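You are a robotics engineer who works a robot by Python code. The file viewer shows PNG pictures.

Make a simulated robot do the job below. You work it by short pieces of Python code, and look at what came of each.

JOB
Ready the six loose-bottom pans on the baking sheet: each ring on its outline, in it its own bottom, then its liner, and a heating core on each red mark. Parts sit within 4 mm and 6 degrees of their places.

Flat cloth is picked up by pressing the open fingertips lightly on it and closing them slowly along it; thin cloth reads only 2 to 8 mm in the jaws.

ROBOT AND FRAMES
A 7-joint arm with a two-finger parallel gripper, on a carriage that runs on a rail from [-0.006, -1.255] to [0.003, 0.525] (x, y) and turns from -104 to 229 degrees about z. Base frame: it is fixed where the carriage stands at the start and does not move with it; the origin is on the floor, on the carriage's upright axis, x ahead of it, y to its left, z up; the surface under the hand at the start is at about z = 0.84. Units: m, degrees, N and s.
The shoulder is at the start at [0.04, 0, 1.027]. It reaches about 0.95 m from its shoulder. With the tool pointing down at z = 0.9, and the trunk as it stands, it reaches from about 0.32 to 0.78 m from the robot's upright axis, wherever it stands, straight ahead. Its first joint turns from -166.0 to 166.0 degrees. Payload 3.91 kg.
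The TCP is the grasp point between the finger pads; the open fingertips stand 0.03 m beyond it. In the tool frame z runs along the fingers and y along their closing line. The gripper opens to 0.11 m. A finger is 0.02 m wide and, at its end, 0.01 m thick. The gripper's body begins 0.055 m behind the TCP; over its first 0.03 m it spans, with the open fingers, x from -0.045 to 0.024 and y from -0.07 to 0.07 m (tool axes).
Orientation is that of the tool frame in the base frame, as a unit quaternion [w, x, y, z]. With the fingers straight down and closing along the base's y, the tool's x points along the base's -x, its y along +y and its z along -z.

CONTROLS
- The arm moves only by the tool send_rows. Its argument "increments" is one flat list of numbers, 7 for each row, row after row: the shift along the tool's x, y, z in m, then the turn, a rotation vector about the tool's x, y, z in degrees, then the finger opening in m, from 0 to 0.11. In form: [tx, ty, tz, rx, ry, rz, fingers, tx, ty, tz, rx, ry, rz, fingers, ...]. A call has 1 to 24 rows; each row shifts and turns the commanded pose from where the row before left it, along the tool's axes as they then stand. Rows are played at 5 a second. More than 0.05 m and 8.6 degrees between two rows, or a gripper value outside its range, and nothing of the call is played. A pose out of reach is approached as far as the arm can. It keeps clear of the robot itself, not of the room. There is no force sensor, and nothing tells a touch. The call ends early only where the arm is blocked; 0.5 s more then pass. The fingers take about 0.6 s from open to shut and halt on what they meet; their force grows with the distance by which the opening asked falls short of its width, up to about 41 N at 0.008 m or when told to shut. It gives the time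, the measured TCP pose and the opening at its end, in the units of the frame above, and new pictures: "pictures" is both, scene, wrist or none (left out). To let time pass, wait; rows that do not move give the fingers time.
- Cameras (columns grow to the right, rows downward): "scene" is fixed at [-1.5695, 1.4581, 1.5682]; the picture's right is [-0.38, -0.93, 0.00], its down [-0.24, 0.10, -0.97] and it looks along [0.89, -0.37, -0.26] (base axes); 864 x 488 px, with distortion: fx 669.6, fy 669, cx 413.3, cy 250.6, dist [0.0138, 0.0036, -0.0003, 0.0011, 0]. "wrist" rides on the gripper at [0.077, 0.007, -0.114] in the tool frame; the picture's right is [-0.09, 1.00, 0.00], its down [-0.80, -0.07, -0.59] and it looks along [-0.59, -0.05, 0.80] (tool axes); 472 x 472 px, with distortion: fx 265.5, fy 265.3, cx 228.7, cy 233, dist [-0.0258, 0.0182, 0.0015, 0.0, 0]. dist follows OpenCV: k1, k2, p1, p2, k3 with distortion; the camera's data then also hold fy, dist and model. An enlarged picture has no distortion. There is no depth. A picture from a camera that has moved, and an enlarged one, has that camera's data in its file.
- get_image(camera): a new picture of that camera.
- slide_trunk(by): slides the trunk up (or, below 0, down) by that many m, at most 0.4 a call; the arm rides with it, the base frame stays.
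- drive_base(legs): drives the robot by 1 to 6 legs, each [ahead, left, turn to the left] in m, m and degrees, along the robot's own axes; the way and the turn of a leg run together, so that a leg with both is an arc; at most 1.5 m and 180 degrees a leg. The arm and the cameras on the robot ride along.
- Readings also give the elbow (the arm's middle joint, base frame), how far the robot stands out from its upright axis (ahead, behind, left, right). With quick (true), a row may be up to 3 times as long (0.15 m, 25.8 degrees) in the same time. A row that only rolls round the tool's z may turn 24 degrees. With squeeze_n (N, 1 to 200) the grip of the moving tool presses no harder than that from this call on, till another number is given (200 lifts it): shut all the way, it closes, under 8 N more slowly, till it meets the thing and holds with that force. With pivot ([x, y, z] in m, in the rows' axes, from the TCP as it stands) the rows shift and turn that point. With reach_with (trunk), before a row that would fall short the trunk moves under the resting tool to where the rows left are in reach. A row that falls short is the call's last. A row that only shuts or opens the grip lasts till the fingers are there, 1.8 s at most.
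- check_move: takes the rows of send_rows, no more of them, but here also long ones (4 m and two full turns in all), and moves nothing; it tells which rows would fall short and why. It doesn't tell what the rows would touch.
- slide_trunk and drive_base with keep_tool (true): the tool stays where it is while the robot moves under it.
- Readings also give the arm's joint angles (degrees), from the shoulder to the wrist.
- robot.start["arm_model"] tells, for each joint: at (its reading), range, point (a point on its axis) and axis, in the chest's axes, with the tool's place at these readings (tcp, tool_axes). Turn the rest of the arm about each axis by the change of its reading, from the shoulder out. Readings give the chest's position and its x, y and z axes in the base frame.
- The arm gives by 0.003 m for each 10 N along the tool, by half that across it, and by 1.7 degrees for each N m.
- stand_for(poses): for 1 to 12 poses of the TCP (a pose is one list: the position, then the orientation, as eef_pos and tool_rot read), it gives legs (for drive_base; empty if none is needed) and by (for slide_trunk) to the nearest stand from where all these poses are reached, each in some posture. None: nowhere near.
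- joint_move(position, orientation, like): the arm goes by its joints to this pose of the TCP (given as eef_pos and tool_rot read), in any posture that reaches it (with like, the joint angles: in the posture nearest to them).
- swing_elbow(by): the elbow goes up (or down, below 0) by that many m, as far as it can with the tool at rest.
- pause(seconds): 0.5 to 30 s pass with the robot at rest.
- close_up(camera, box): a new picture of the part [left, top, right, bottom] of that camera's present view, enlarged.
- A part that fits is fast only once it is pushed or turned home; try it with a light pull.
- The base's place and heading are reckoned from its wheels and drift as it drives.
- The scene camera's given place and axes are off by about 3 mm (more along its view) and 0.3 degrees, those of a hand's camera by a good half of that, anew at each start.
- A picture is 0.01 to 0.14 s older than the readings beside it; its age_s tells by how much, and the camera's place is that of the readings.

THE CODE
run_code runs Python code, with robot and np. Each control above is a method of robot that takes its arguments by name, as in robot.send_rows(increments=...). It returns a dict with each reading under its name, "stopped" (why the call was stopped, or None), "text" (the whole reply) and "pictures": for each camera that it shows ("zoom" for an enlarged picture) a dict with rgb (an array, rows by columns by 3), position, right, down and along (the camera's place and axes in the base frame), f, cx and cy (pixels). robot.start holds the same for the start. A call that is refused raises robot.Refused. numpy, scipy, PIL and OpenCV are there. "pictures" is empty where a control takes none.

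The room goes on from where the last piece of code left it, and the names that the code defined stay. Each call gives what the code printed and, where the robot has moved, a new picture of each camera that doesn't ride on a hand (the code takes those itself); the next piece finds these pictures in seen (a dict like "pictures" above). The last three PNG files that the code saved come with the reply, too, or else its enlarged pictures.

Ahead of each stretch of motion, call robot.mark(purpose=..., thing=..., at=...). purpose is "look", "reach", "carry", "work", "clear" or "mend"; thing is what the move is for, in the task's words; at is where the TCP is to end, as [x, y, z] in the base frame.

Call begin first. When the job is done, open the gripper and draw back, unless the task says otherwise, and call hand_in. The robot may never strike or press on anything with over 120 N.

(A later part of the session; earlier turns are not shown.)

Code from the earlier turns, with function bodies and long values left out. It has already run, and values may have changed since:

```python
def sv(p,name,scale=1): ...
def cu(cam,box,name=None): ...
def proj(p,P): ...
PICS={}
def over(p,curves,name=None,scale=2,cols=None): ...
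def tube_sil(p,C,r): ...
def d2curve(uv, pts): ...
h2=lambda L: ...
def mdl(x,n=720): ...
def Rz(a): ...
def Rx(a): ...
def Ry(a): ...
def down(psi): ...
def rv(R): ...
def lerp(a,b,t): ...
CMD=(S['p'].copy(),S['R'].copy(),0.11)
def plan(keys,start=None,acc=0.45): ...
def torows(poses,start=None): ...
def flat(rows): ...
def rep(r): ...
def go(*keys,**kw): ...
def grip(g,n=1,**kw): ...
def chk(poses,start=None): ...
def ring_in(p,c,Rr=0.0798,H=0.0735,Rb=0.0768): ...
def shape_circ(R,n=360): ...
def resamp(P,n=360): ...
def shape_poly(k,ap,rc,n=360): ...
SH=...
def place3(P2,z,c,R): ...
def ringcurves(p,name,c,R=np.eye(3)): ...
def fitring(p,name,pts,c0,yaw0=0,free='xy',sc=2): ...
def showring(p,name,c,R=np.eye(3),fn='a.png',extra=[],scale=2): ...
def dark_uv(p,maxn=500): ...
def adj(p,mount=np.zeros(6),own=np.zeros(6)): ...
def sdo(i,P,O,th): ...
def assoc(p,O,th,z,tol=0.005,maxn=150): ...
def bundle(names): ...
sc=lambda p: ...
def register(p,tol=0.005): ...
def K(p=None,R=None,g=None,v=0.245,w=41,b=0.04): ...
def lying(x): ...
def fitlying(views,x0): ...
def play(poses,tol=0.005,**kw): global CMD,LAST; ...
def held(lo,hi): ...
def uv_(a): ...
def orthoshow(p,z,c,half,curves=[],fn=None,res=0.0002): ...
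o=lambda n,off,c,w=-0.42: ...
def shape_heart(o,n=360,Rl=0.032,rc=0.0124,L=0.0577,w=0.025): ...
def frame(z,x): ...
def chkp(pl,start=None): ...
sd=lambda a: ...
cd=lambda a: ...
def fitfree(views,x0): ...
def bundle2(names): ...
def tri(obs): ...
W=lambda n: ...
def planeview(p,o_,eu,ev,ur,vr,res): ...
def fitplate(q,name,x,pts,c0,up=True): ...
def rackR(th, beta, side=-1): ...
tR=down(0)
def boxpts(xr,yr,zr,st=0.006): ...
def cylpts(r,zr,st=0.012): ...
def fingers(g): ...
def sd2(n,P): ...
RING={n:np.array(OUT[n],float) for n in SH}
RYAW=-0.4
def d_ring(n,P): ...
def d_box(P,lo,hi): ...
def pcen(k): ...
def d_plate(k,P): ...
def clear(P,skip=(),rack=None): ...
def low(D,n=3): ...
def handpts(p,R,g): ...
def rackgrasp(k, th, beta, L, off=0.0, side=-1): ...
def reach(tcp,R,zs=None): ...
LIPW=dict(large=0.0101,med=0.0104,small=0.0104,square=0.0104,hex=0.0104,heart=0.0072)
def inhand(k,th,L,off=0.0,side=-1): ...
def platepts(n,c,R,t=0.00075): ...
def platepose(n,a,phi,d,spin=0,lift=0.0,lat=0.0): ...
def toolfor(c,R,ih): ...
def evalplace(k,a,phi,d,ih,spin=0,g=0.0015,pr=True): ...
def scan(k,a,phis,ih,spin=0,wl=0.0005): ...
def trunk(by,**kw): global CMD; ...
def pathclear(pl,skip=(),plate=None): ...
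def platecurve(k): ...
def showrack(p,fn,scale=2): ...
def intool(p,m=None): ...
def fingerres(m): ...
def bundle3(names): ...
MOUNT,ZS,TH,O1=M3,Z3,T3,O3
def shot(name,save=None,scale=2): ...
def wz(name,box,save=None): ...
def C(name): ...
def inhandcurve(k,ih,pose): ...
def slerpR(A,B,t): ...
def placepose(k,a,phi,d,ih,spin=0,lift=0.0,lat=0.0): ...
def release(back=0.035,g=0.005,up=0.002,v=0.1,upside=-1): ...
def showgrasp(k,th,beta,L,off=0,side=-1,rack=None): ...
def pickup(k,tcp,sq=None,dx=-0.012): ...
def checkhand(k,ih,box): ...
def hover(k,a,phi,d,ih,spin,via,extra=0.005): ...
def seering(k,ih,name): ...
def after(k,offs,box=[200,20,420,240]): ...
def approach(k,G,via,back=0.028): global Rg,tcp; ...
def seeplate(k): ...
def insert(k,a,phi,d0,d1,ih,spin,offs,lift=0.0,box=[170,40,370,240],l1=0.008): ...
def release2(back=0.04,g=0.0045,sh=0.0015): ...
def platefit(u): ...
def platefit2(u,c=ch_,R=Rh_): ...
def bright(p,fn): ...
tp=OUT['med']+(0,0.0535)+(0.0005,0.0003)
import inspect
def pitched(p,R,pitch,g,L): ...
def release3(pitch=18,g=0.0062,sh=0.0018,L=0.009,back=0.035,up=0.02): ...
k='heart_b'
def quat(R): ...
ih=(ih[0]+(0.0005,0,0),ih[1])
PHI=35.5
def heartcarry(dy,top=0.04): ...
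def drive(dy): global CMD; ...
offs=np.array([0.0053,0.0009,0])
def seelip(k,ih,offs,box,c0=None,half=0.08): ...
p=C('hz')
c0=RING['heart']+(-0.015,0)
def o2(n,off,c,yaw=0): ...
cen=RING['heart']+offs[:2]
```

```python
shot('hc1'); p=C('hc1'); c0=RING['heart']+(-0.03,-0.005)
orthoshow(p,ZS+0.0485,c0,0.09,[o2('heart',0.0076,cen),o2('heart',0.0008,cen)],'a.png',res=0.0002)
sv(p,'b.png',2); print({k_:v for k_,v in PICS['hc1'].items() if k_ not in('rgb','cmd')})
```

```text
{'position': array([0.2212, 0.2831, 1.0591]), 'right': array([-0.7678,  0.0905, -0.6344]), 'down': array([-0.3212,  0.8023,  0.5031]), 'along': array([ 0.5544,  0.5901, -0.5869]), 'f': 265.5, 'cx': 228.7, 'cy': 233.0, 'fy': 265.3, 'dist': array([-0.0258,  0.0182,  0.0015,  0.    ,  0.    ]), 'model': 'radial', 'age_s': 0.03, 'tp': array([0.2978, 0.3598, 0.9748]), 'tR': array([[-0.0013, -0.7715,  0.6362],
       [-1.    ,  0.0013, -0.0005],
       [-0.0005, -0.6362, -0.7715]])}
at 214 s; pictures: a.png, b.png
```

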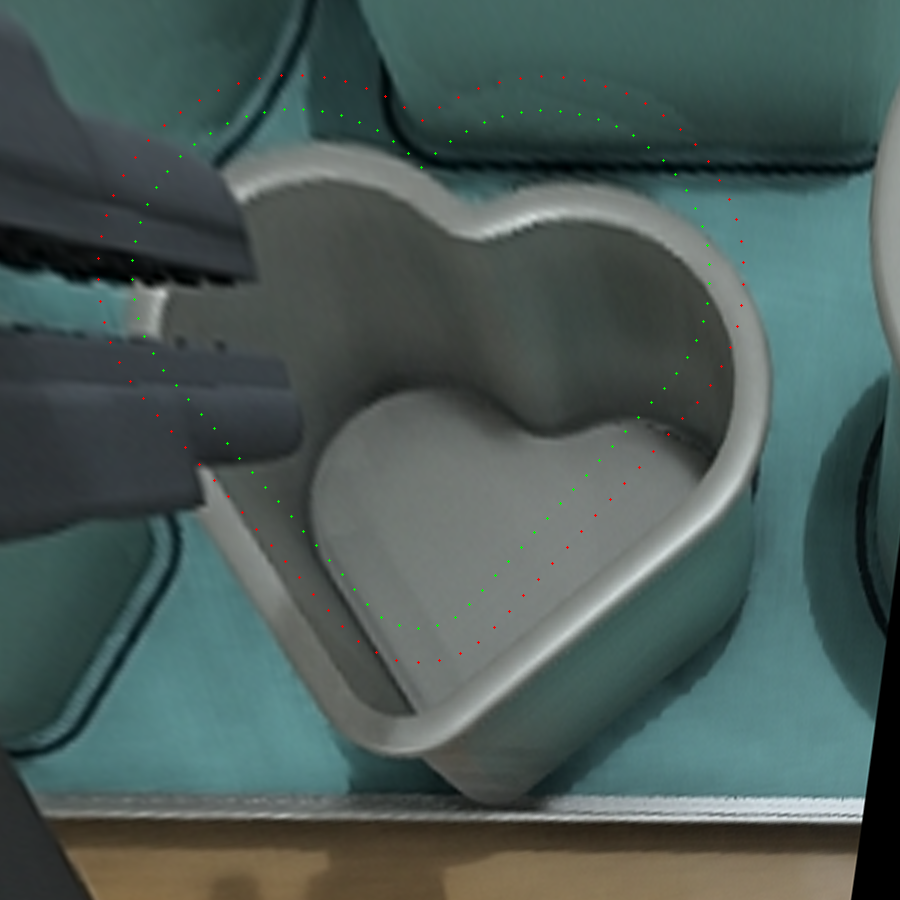

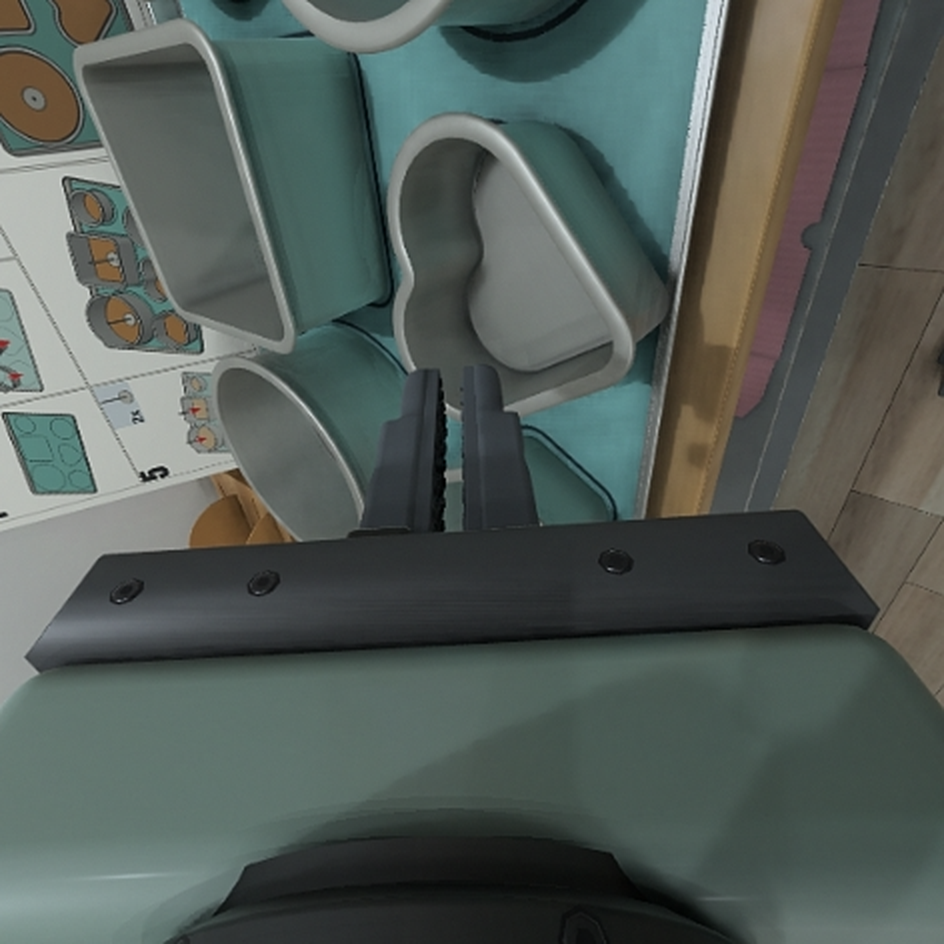

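```python
shot('hc2'); p=C('hc2')
orthoshow(p,ZS+0.0485,c0,0.09,[],'a.png',res=0.0002)
import types
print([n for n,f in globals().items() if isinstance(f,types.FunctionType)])
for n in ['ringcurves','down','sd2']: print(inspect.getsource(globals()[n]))
print([ (n,p_['cmd'][0].round(4).tolist(),p_['cmd'][2]) for n,p_ in PICS.items() if 'cmd' in p_][:40])
```

```text
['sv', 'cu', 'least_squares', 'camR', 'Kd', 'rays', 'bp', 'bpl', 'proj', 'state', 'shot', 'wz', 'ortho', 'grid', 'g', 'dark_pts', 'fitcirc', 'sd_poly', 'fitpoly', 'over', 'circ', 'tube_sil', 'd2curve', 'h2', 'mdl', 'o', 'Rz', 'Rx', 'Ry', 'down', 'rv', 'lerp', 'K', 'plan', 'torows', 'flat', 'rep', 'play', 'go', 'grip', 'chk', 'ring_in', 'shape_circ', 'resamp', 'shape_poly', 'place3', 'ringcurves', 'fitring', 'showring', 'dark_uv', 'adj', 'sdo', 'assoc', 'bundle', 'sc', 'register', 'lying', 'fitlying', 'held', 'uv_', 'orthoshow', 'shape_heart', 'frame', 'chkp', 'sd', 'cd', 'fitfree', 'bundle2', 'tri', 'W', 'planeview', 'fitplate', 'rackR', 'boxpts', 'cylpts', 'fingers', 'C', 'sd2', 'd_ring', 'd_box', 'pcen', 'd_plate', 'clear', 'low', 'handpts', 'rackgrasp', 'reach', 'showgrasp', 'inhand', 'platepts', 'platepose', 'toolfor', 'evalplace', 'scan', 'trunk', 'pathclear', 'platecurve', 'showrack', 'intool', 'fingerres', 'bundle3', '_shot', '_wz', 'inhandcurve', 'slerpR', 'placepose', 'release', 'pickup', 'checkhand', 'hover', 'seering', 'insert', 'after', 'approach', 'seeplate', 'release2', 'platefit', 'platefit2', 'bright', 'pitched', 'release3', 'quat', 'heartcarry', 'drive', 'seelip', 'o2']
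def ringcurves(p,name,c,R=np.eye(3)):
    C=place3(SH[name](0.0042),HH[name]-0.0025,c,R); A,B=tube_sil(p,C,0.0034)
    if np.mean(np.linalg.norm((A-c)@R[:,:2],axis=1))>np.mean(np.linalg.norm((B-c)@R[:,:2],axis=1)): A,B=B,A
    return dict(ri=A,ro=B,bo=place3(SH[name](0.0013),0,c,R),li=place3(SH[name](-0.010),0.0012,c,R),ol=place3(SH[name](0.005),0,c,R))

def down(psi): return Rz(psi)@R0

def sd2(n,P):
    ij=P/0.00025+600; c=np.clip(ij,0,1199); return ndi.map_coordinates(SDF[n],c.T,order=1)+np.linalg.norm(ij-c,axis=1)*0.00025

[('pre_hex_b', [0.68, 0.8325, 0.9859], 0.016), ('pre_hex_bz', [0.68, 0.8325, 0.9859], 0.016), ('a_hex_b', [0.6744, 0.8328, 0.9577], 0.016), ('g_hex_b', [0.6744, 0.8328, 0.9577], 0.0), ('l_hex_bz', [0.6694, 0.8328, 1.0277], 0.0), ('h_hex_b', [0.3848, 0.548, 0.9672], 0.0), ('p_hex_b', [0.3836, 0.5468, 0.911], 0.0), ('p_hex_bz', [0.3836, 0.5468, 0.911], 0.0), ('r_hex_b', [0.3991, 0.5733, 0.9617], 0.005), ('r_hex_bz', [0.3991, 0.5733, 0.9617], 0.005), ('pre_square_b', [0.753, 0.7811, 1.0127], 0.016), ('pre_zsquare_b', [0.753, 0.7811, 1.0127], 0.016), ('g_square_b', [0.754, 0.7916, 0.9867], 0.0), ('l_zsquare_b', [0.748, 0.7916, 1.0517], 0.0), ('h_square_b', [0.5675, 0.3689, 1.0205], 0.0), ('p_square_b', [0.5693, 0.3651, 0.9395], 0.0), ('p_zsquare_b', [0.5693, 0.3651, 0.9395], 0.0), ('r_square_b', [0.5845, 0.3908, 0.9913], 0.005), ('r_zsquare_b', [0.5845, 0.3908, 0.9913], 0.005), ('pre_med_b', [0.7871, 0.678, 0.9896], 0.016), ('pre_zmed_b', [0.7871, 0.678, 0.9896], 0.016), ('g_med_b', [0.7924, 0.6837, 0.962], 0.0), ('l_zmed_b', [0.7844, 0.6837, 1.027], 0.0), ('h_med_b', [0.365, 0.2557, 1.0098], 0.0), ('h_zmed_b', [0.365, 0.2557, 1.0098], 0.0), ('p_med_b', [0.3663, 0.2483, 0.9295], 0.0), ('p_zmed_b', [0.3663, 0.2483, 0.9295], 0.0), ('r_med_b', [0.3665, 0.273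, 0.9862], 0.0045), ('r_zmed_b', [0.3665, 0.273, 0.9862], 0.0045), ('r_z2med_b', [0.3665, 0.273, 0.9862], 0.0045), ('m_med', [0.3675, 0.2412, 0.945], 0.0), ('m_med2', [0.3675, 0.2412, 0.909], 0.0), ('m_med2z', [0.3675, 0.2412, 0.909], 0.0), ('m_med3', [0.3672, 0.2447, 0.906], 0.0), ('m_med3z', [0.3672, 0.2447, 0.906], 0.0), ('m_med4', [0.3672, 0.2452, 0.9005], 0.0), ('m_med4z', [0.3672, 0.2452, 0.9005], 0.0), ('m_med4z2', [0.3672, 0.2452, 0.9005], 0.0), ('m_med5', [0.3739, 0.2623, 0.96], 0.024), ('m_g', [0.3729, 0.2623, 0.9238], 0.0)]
at 214 s; pictures: a.png
```

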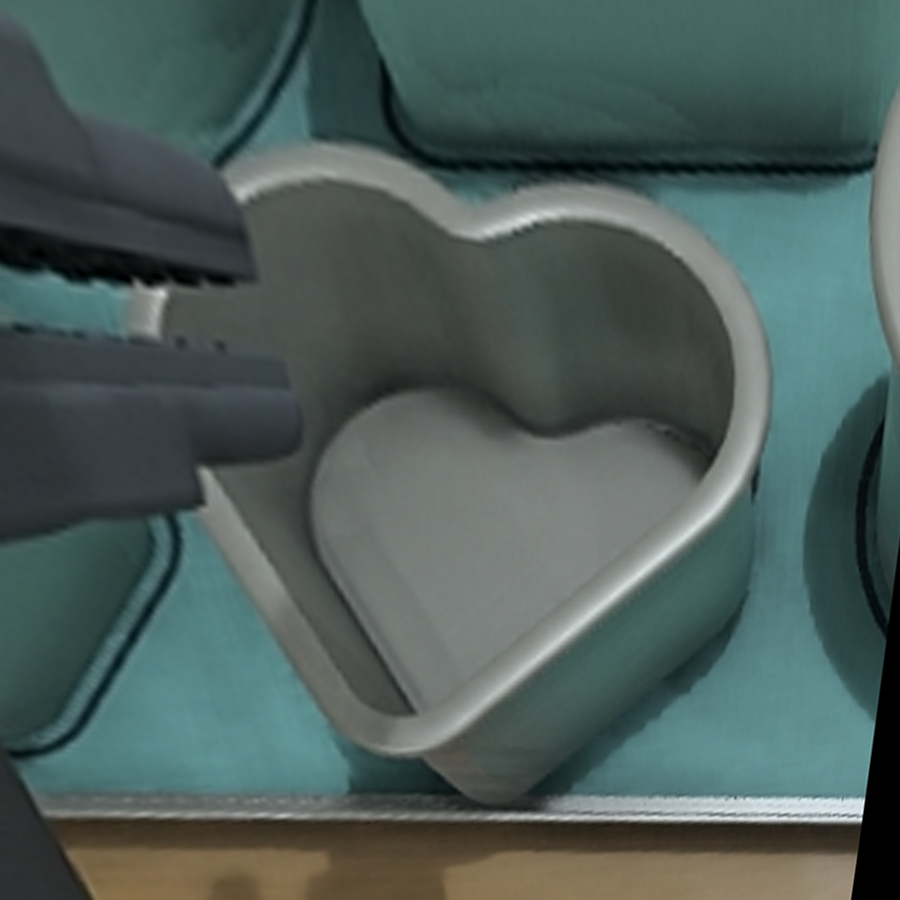

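```python
def o2img(p,pts,z,c,half,res): 
    a=np.array(pts,float); P=np.c_[c[0]+half-a[:,1]*res,c[1]+half-a[:,0]*res,np.full(len(a),z)]; return proj(p,P)
wz('hz',[165,40,345,220]); pz=C('hz')
ro=[(320,143),(400,160),(570,183),(660,205),(740,280),(772,385),(757,470),(650,580),(550,657),(440,742),(395,757),(345,733),(290,652),(230,550),(131,320)]
ri=[(320,180),(400,193),(575,220),(660,242),(715,305),(735,385),(722,460),(620,545),(520,622),(430,705),(395,717),(365,700),(310,615),(250,525),(163,320)]
pts=dict(ro=o2img(pz,ro,ZS+0.0485,c0,0.09,0.0002),ri=o2img(pz,ri,ZS+0.0485,c0,0.09,0.0002))
hc,hRr=fitring(pz,'heart',pts,(0.368,0.352,ZS),-9,free='xyw',sc=1)
showring(pz,'heart',hc,hRr,fn='a.png',extra=[place3(SH['heart'](-0.0013),0.003,hc,hRr)[::3]])
orthoshow(pz,ZS+0.003,c0,0.08,[place3(SH['heart'](-0.0013),0.003,hc,hRr)[::4,:2],place3(SH['heart'](0.0013),0.003,hc,hRr)[::4,:2]],'b.png',res=0.00016);
```

```text
heart fit [ 0.3682  0.353   0.8425  0.      0.     -9.7503] res [ 2.8  3.2  2.   2.4  2.5 -0.  -2.6  0.3  2.   0.3 -6.3 -2.   1.9  3.4  2.3 -2.3 -2.6 -3.3 -3.5  0.8  2.5 -3.1  4.3  5.8 -0.7 -3.7  1.1  2.9  0.6 -3.1]
at 214 s; pictures: a.png, b.png
```

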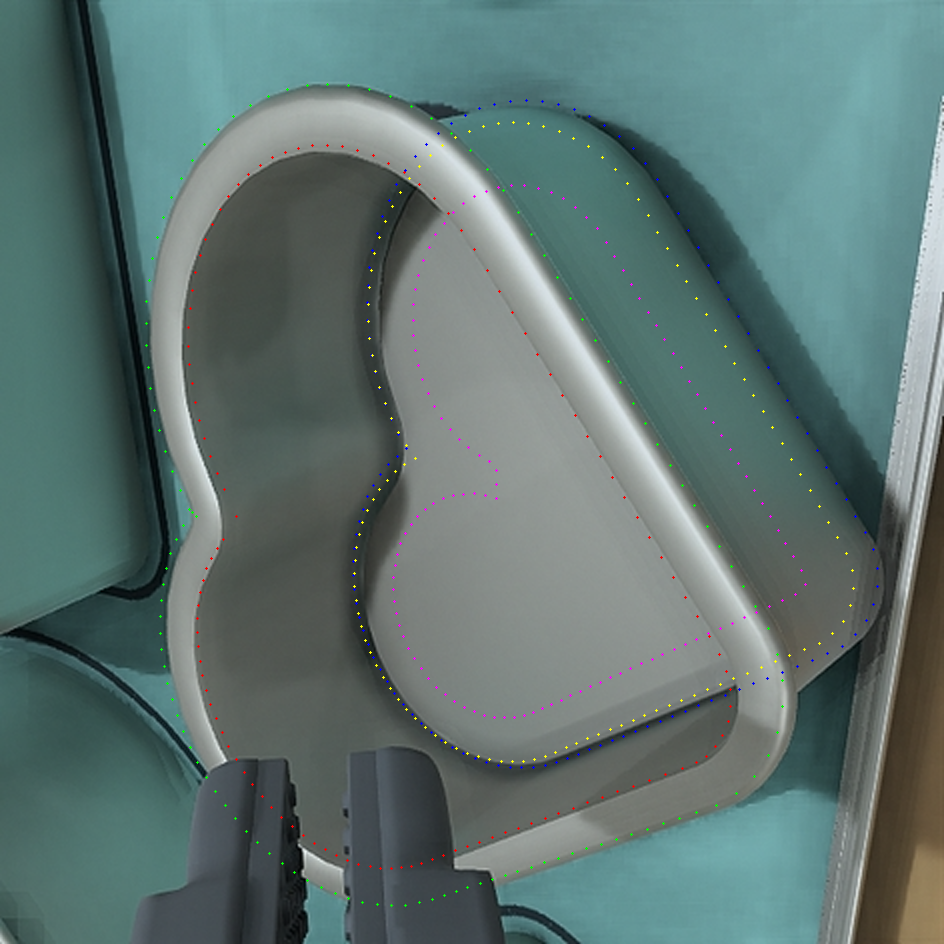

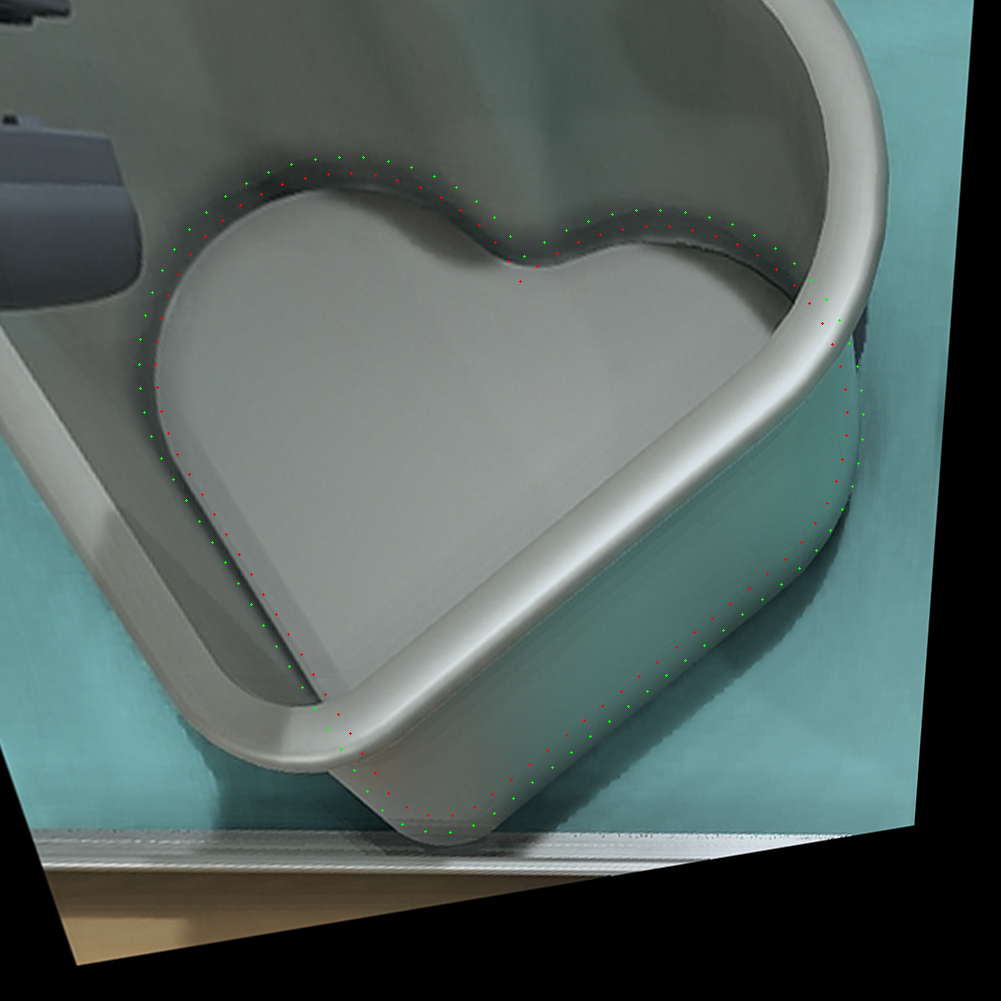

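```python
s0=SH['heart'](0.0); m=(s0[:,1]>0.012)&(s0[:,0]<-0.022)&(s0[:,0]>-0.060); A=s0[m]; mu=A.mean(0); u=np.linalg.svd(A-mu)[2][0]; u*=np.sign(u[0]); nrm=np.array([-u[1],u[0]])
print(mu,u,nrm,np.abs((A-mu)@nrm).max(),((A-mu)@u).min(),((A-mu)@u).max())
PIN=mu+0.008*u+0.0036*nrm; PANG=np.degrees(np.arctan2(nrm[1],nrm[0]))
def pinchpose(c,yaw,z): return np.r_[c[:2]+Rz(yaw)[:2,:2]@PIN,z],down(PANG+yaw-90)
yaw=-9.75; ZP=ZS+0.051+0.006
pp,pR=pinchpose(hc,yaw,ZP); print(pp,pR.round(2))
pl=plan([K((CMD[0]+pp)/2*(1,1,0)+(0,0,0.965),slerpR(CMD[1],pR,0.6),0.022,b=0.03),K(pp+(0,0,0.038),pR,0.024,v=0.15)])
print(pathclear(pl,skip=('ring_heart',)),min(handpts(*q)[:,2].min() for q in pl)); assert 'every row' in chkp(pl+[(pp,pR,0.024)])
robot.mark(purpose='mend',thing='heart ring',at=list(pp))
play(pl)
shot('hp1'); p=C('hp1'); showring(p,'heart',hc,hRr,fn='a.png')
orthoshow(p,ZS+0.0485,c0,0.09,[o2('heart',0.0076,hc[:2],yaw-RYAW),o2('heart',0.0008,hc[:2],yaw-RYAW)],'b.png',res=0.0002)
orthoshow(p,ZS,RING['heart']+(-0.015,0),0.09,[o2('heart',0.005,RING['heart']+(0.0048,-0.0005)),o2('heart',0.0012,hc[:2],yaw-RYAW)],'c.png',res=0.0002);
```

```text
[-0.0408  0.0316] [0.748  0.6638] [-0.6638  0.748 ] 9.420711375455735e-18 -0.02490303886853033 0.024903038868530326
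[0.3383 0.3983 0.8995] [[-0.85 -0.53  0.  ]
 [-0.53  0.85  0.  ]
 [ 0.    0.   -1.  ]]
ring_hex 30.9 table 45.5 ring_med 90.3 ring_square 96.1 ring_large 103.6 0.9074510413241307
11 rows: every row is in reach
t 216.9 pos [0.3347 0.399  0.9382] err mm [-3.6  0.7  0.7] deg [0.11 0.03 0.32] open 0.0247 j [-34.4  34.5  19.9 114.4 -20.   34.2  35.6] chest z 1.1267
at 217 s; pictures: scene, a.png, b.png, c.png
```

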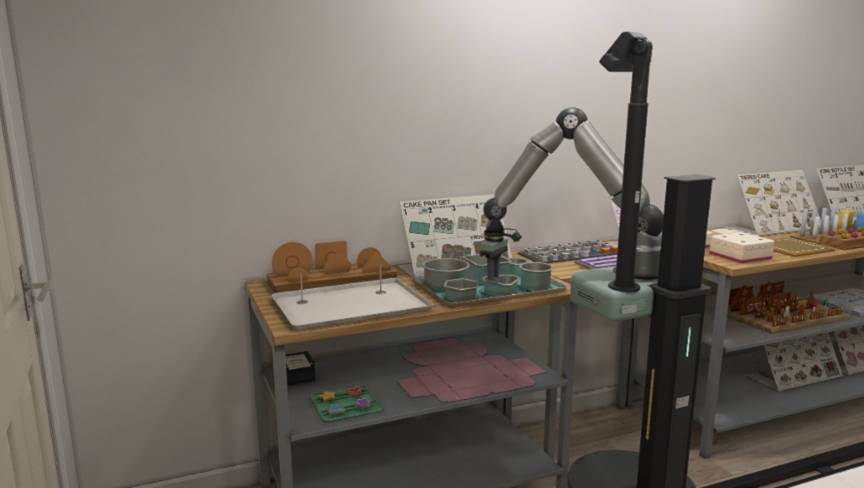

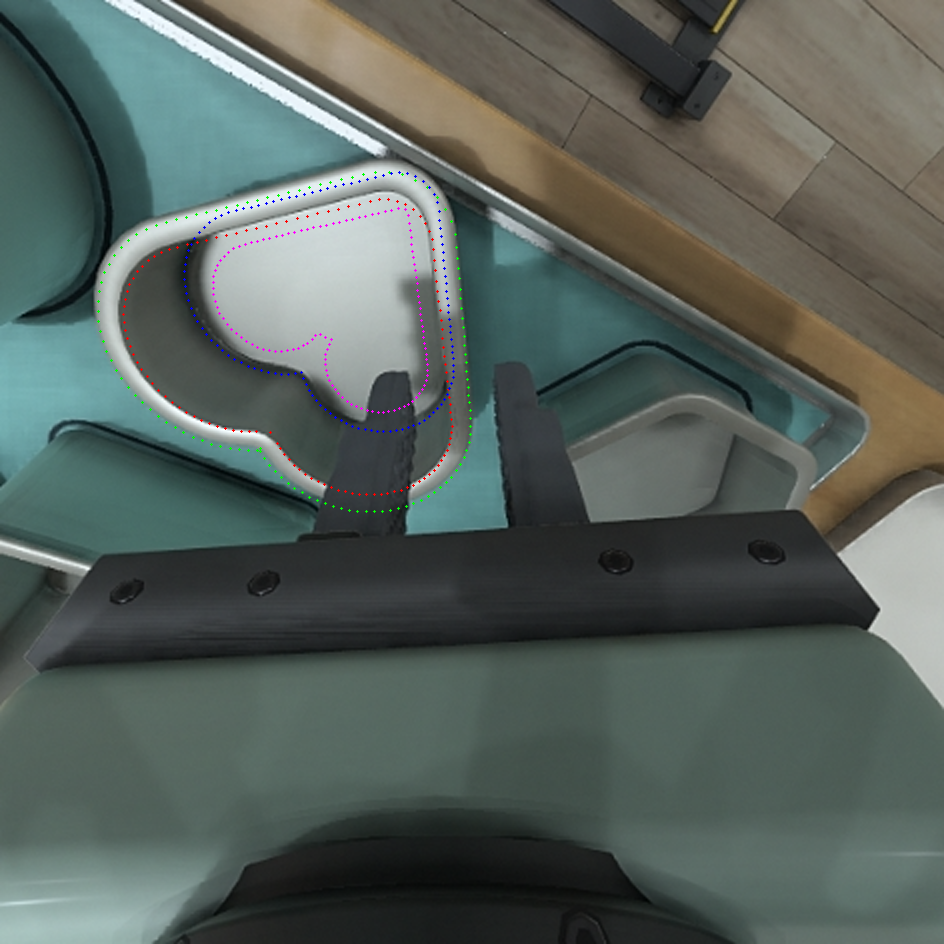

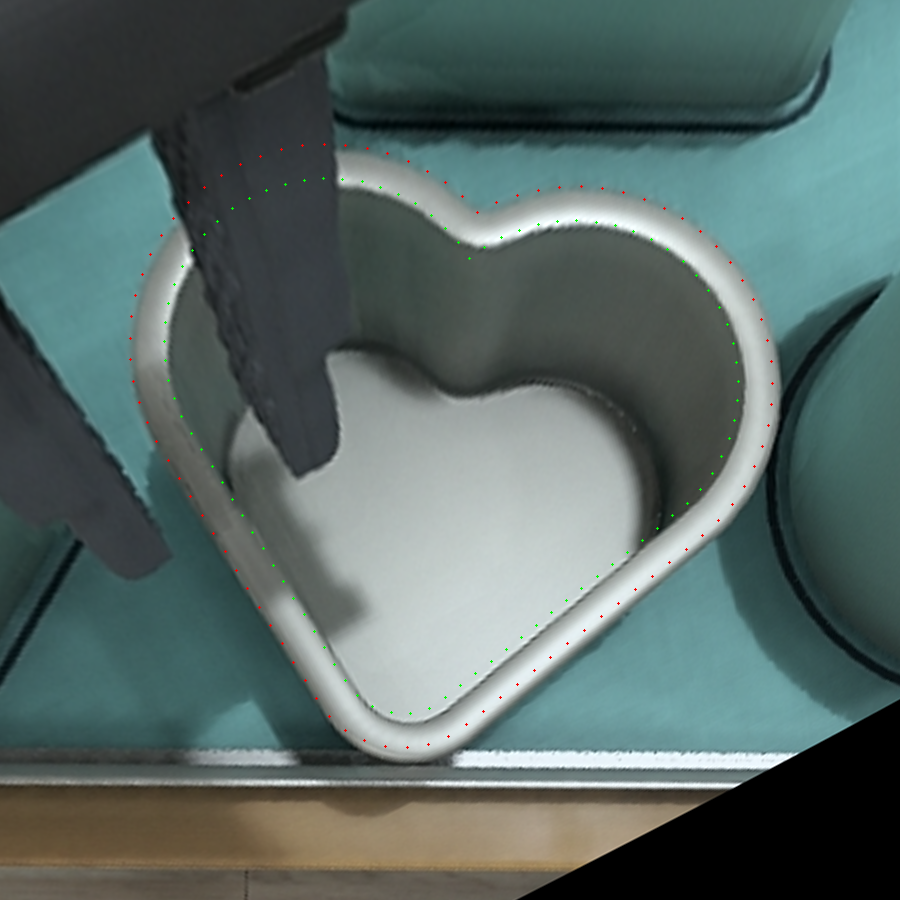

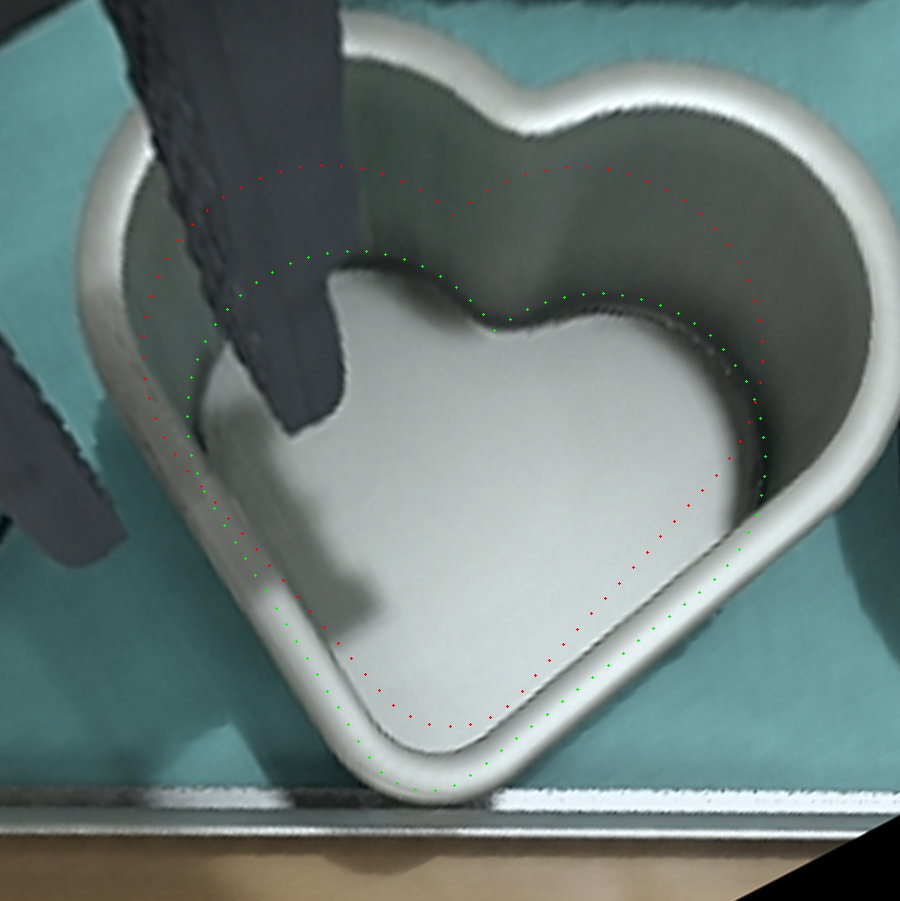

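```python
hc=np.array([0.3664,0.3524,ZS]); pp,pR=pinchpose(hc,yaw,ZP)
go(K(pp,pR,v=0.08)); grip(0.0); held(0.003,0.009)
TC=np.array([0.3848,0.3571,ZS]); tp,tR=pinchpose(TC,RYAW,ZP)
robot.mark(purpose='mend',thing='heart ring',at=list(tp))
go(K(pp+(0.002,0,0.003),v=0.03,b=0.002),K(tp+(0,0,0.003),tR,v=0.05,w=20))
shot('hp2'); p=C('hp2'); showring(p,'heart',TC+(0,0,0.003),Rz(RYAW),fn='a.png')
orthoshow(p,ZS+0.0515,TC[:2]+(-0.02,0),0.09,[o2('heart',0.0076,TC[:2]),o2('heart',0.0008,TC[:2])],'b.png',res=0.0002)
orthoshow(p,ZS,TC[:2]+(-0.02,0),0.18,[o2('heart',0.005,TC[:2])]+[o2(n,0.005,RING[n]+(0.004,-0.001)) for n in ('hex','med','square')],'c.png',res=0.0003);
```

```text
t 218.0 pos [0.3308 0.3982 0.8989] err mm [-5.6  0.5 -0.6] deg [ 0.03 -0.11  0.32] open 0.0247 j [-36.7  38.7  17.2 114.8 -22.1  29.5  37.6] chest z 1.1267 
Traceback (most recent call last):
  File "code120", line 2, in <module>
    go(K(pp,pR,v=0.08)); grip(0.0); held(0.003,0.009)
    ~~^^^^^^^^^^^^^^^^^
  File "code12", line 56, in go
    def go(*keys,**kw): return play(plan(list(keys)),**kw)
                               ~~~~^^^^^^^^^^^^^^^^^^^^^^^
  File "code26", line 28, in play
    if np.linalg.norm(S['p']-CMD[0])>tol: raise RuntimeError('tracking error')
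                                          ^^^^^^^^^^^^^^^^^^^^^^^^^^^^^^^^^^^^
RuntimeError: tracking error
at 218 s; pictures: scene
```

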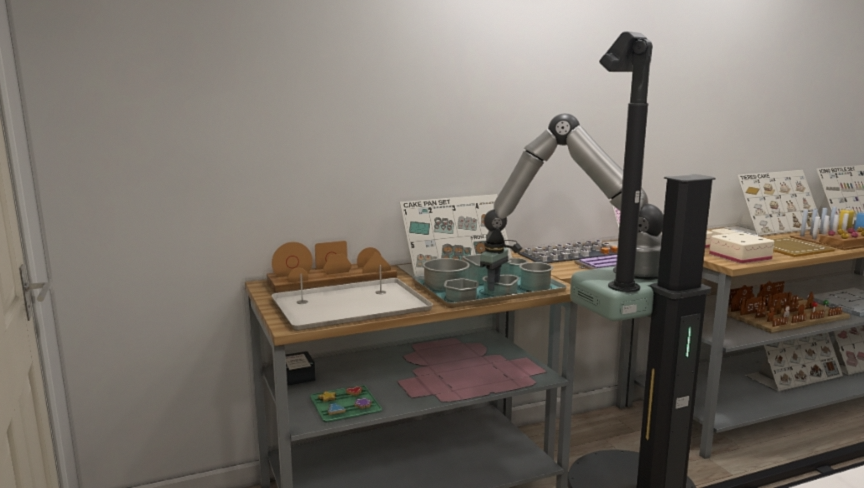

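```python
play.__defaults__=(0.008,)
grip(0.0); held(0.003,0.009)
TC=np.array([0.3848,0.3571,ZS]); tp,tR=pinchpose(TC,RYAW,ZP)
robot.mark(purpose='mend',thing='heart ring',at=list(tp))
go(K(pp+(0.002,0,0.003),v=0.03,b=0.002),K(tp+(0,0,0.003),tR,v=0.05,w=20))
shot('hp2'); p=C('hp2'); showring(p,'heart',TC+(0,0,0.003),Rz(RYAW),fn='a.png')
orthoshow(p,ZS+0.0515,TC[:2]+(-0.02,0),0.09,[o2('heart',0.0076,TC[:2]),o2('heart',0.0008,TC[:2])],'b.png',res=0.0002)
orthoshow(p,ZS,TC[:2]+(-0.02,0),0.18,[o2('heart',0.005,TC[:2])]+[o2(n,0.005,RING[n]+(0.004,-0.001)) for n in ('hex','med','square')],'c.png',res=0.0003);
```

```text
t 218.7 pos [0.331  0.3982 0.8992] err mm [-5.4  0.5 -0.3] deg [-0.19 -0.17  0.32] open 0.0071 j [-36.8  38.7  17.1 114.8 -22.3  29.6  37.7] chest z 1.1267 
t 219.9 pos [0.3451 0.3975 0.9033] err mm [-2.8  0.6  0.8] deg [0.11 0.04 0.03] open 0.007 j [-33.3  39.4  19.9 113.5 -24.3  31.1  28.7] chest z 1.1267
at 220 s; pictures: scene, a.png, b.png, c.png
```

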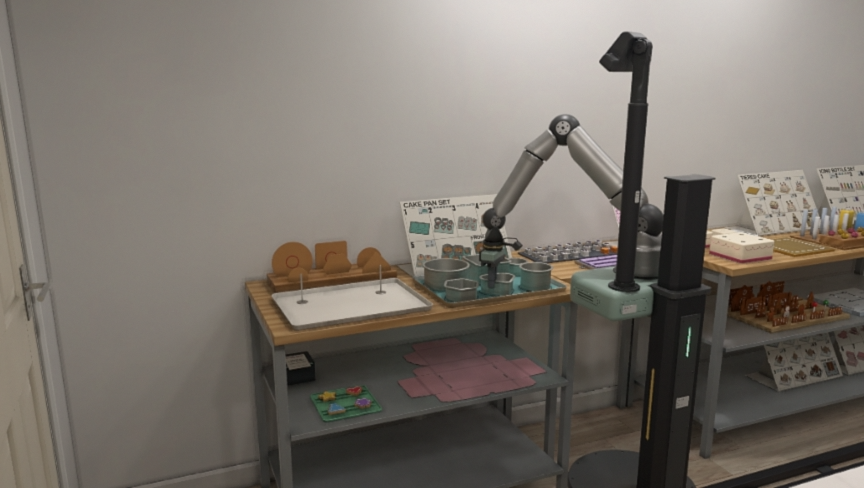

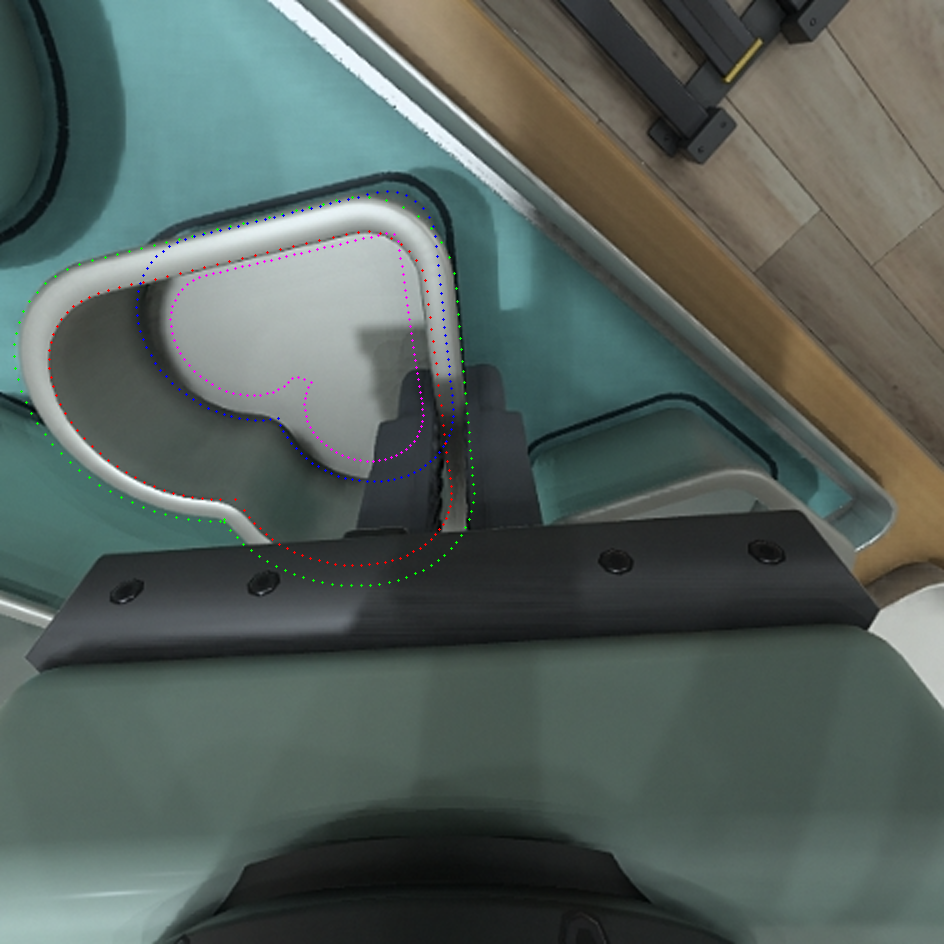

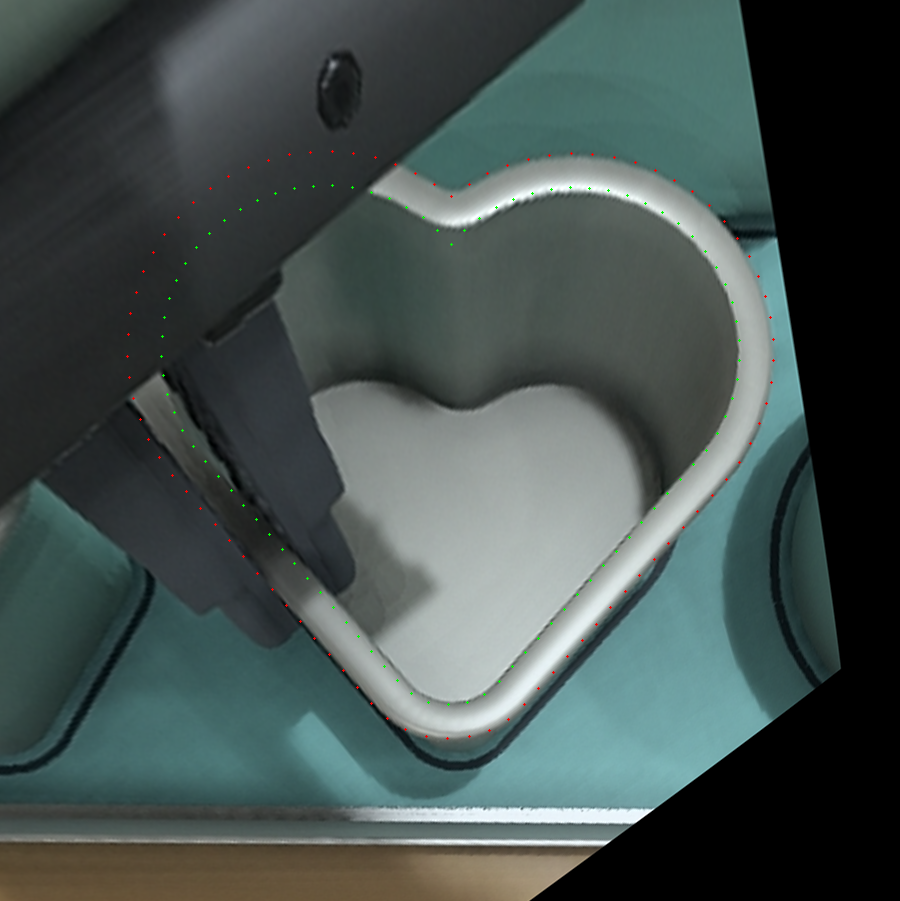

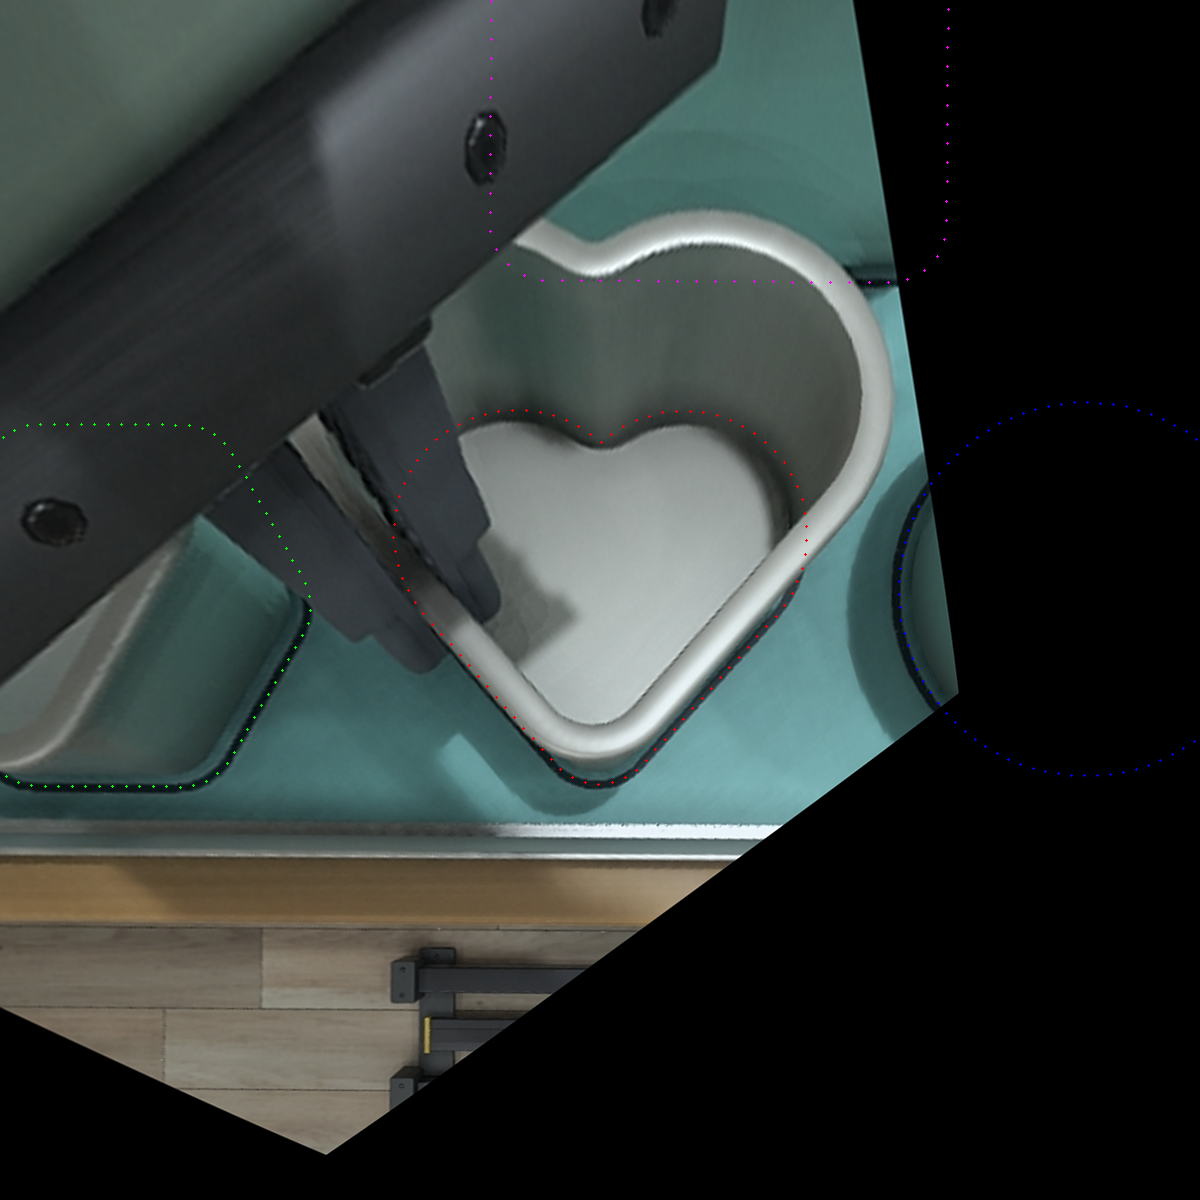

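```python
go(K(tp+(0,0,-0.0004),tR,v=0.015))
robot.mark(purpose='clear',thing='heart ring',at=list(tp+(0,0,0.06)))
play([(CMD[0],CMD[1],g_) for g_ in (0.0,0.009,0.014,0.02)])
go(K(tp+(0,0,0.06),v=0.12))
shot('hp3'); p=C('hp3')
orthoshow(p,ZS+0.0485,TC[:2]+(-0.02,0),0.09,[o2('heart',0.0076,TC[:2]),o2('heart',0.0008,TC[:2])],'b.png',res=0.0002)
orthoshow(p,ZS,TC[:2]+(-0.02,0),0.09,[o2('heart',0.005,TC[:2])],'c.png',res=0.0002)
import time; time.sleep(2.0); shot('hp4'); 
orthoshow(C('hp4'),ZS+0.0485,TC[:2]+(-0.02,0),0.09,[o2('heart',0.0076,TC[:2]),o2('heart',0.0008,TC[:2])],'a.png',res=0.0002);
```

```text
t 220.7 pos [0.3436 0.3973 0.9015] err mm [-4.3  0.4  2.4] deg [-0.17 -0.19  0.03] open 0.007 j [-33.9  39.6  19.5 113.4 -24.7  31.   29.3] chest z 1.1267 
t 221.8 pos [0.3436 0.3967 0.8994] err mm [-4.3 -0.2  0.3] deg [-0.3   0.13  0.14] open 0.0197 j [-33.7  39.8  19.6 113.2 -24.5  31.2  29.1] chest z 1.1267 
t 223.0 pos [0.3439 0.3958 0.9604] err mm [-4.  -1.1  0.9] deg [-0.3   0.13  0.14] open 0.0197 j [-30.6  32.9  23.4 113.1 -20.4  38.3  25.7] chest z 1.1267
at 223 s; pictures: scene, b.png, c.png, a.png
```

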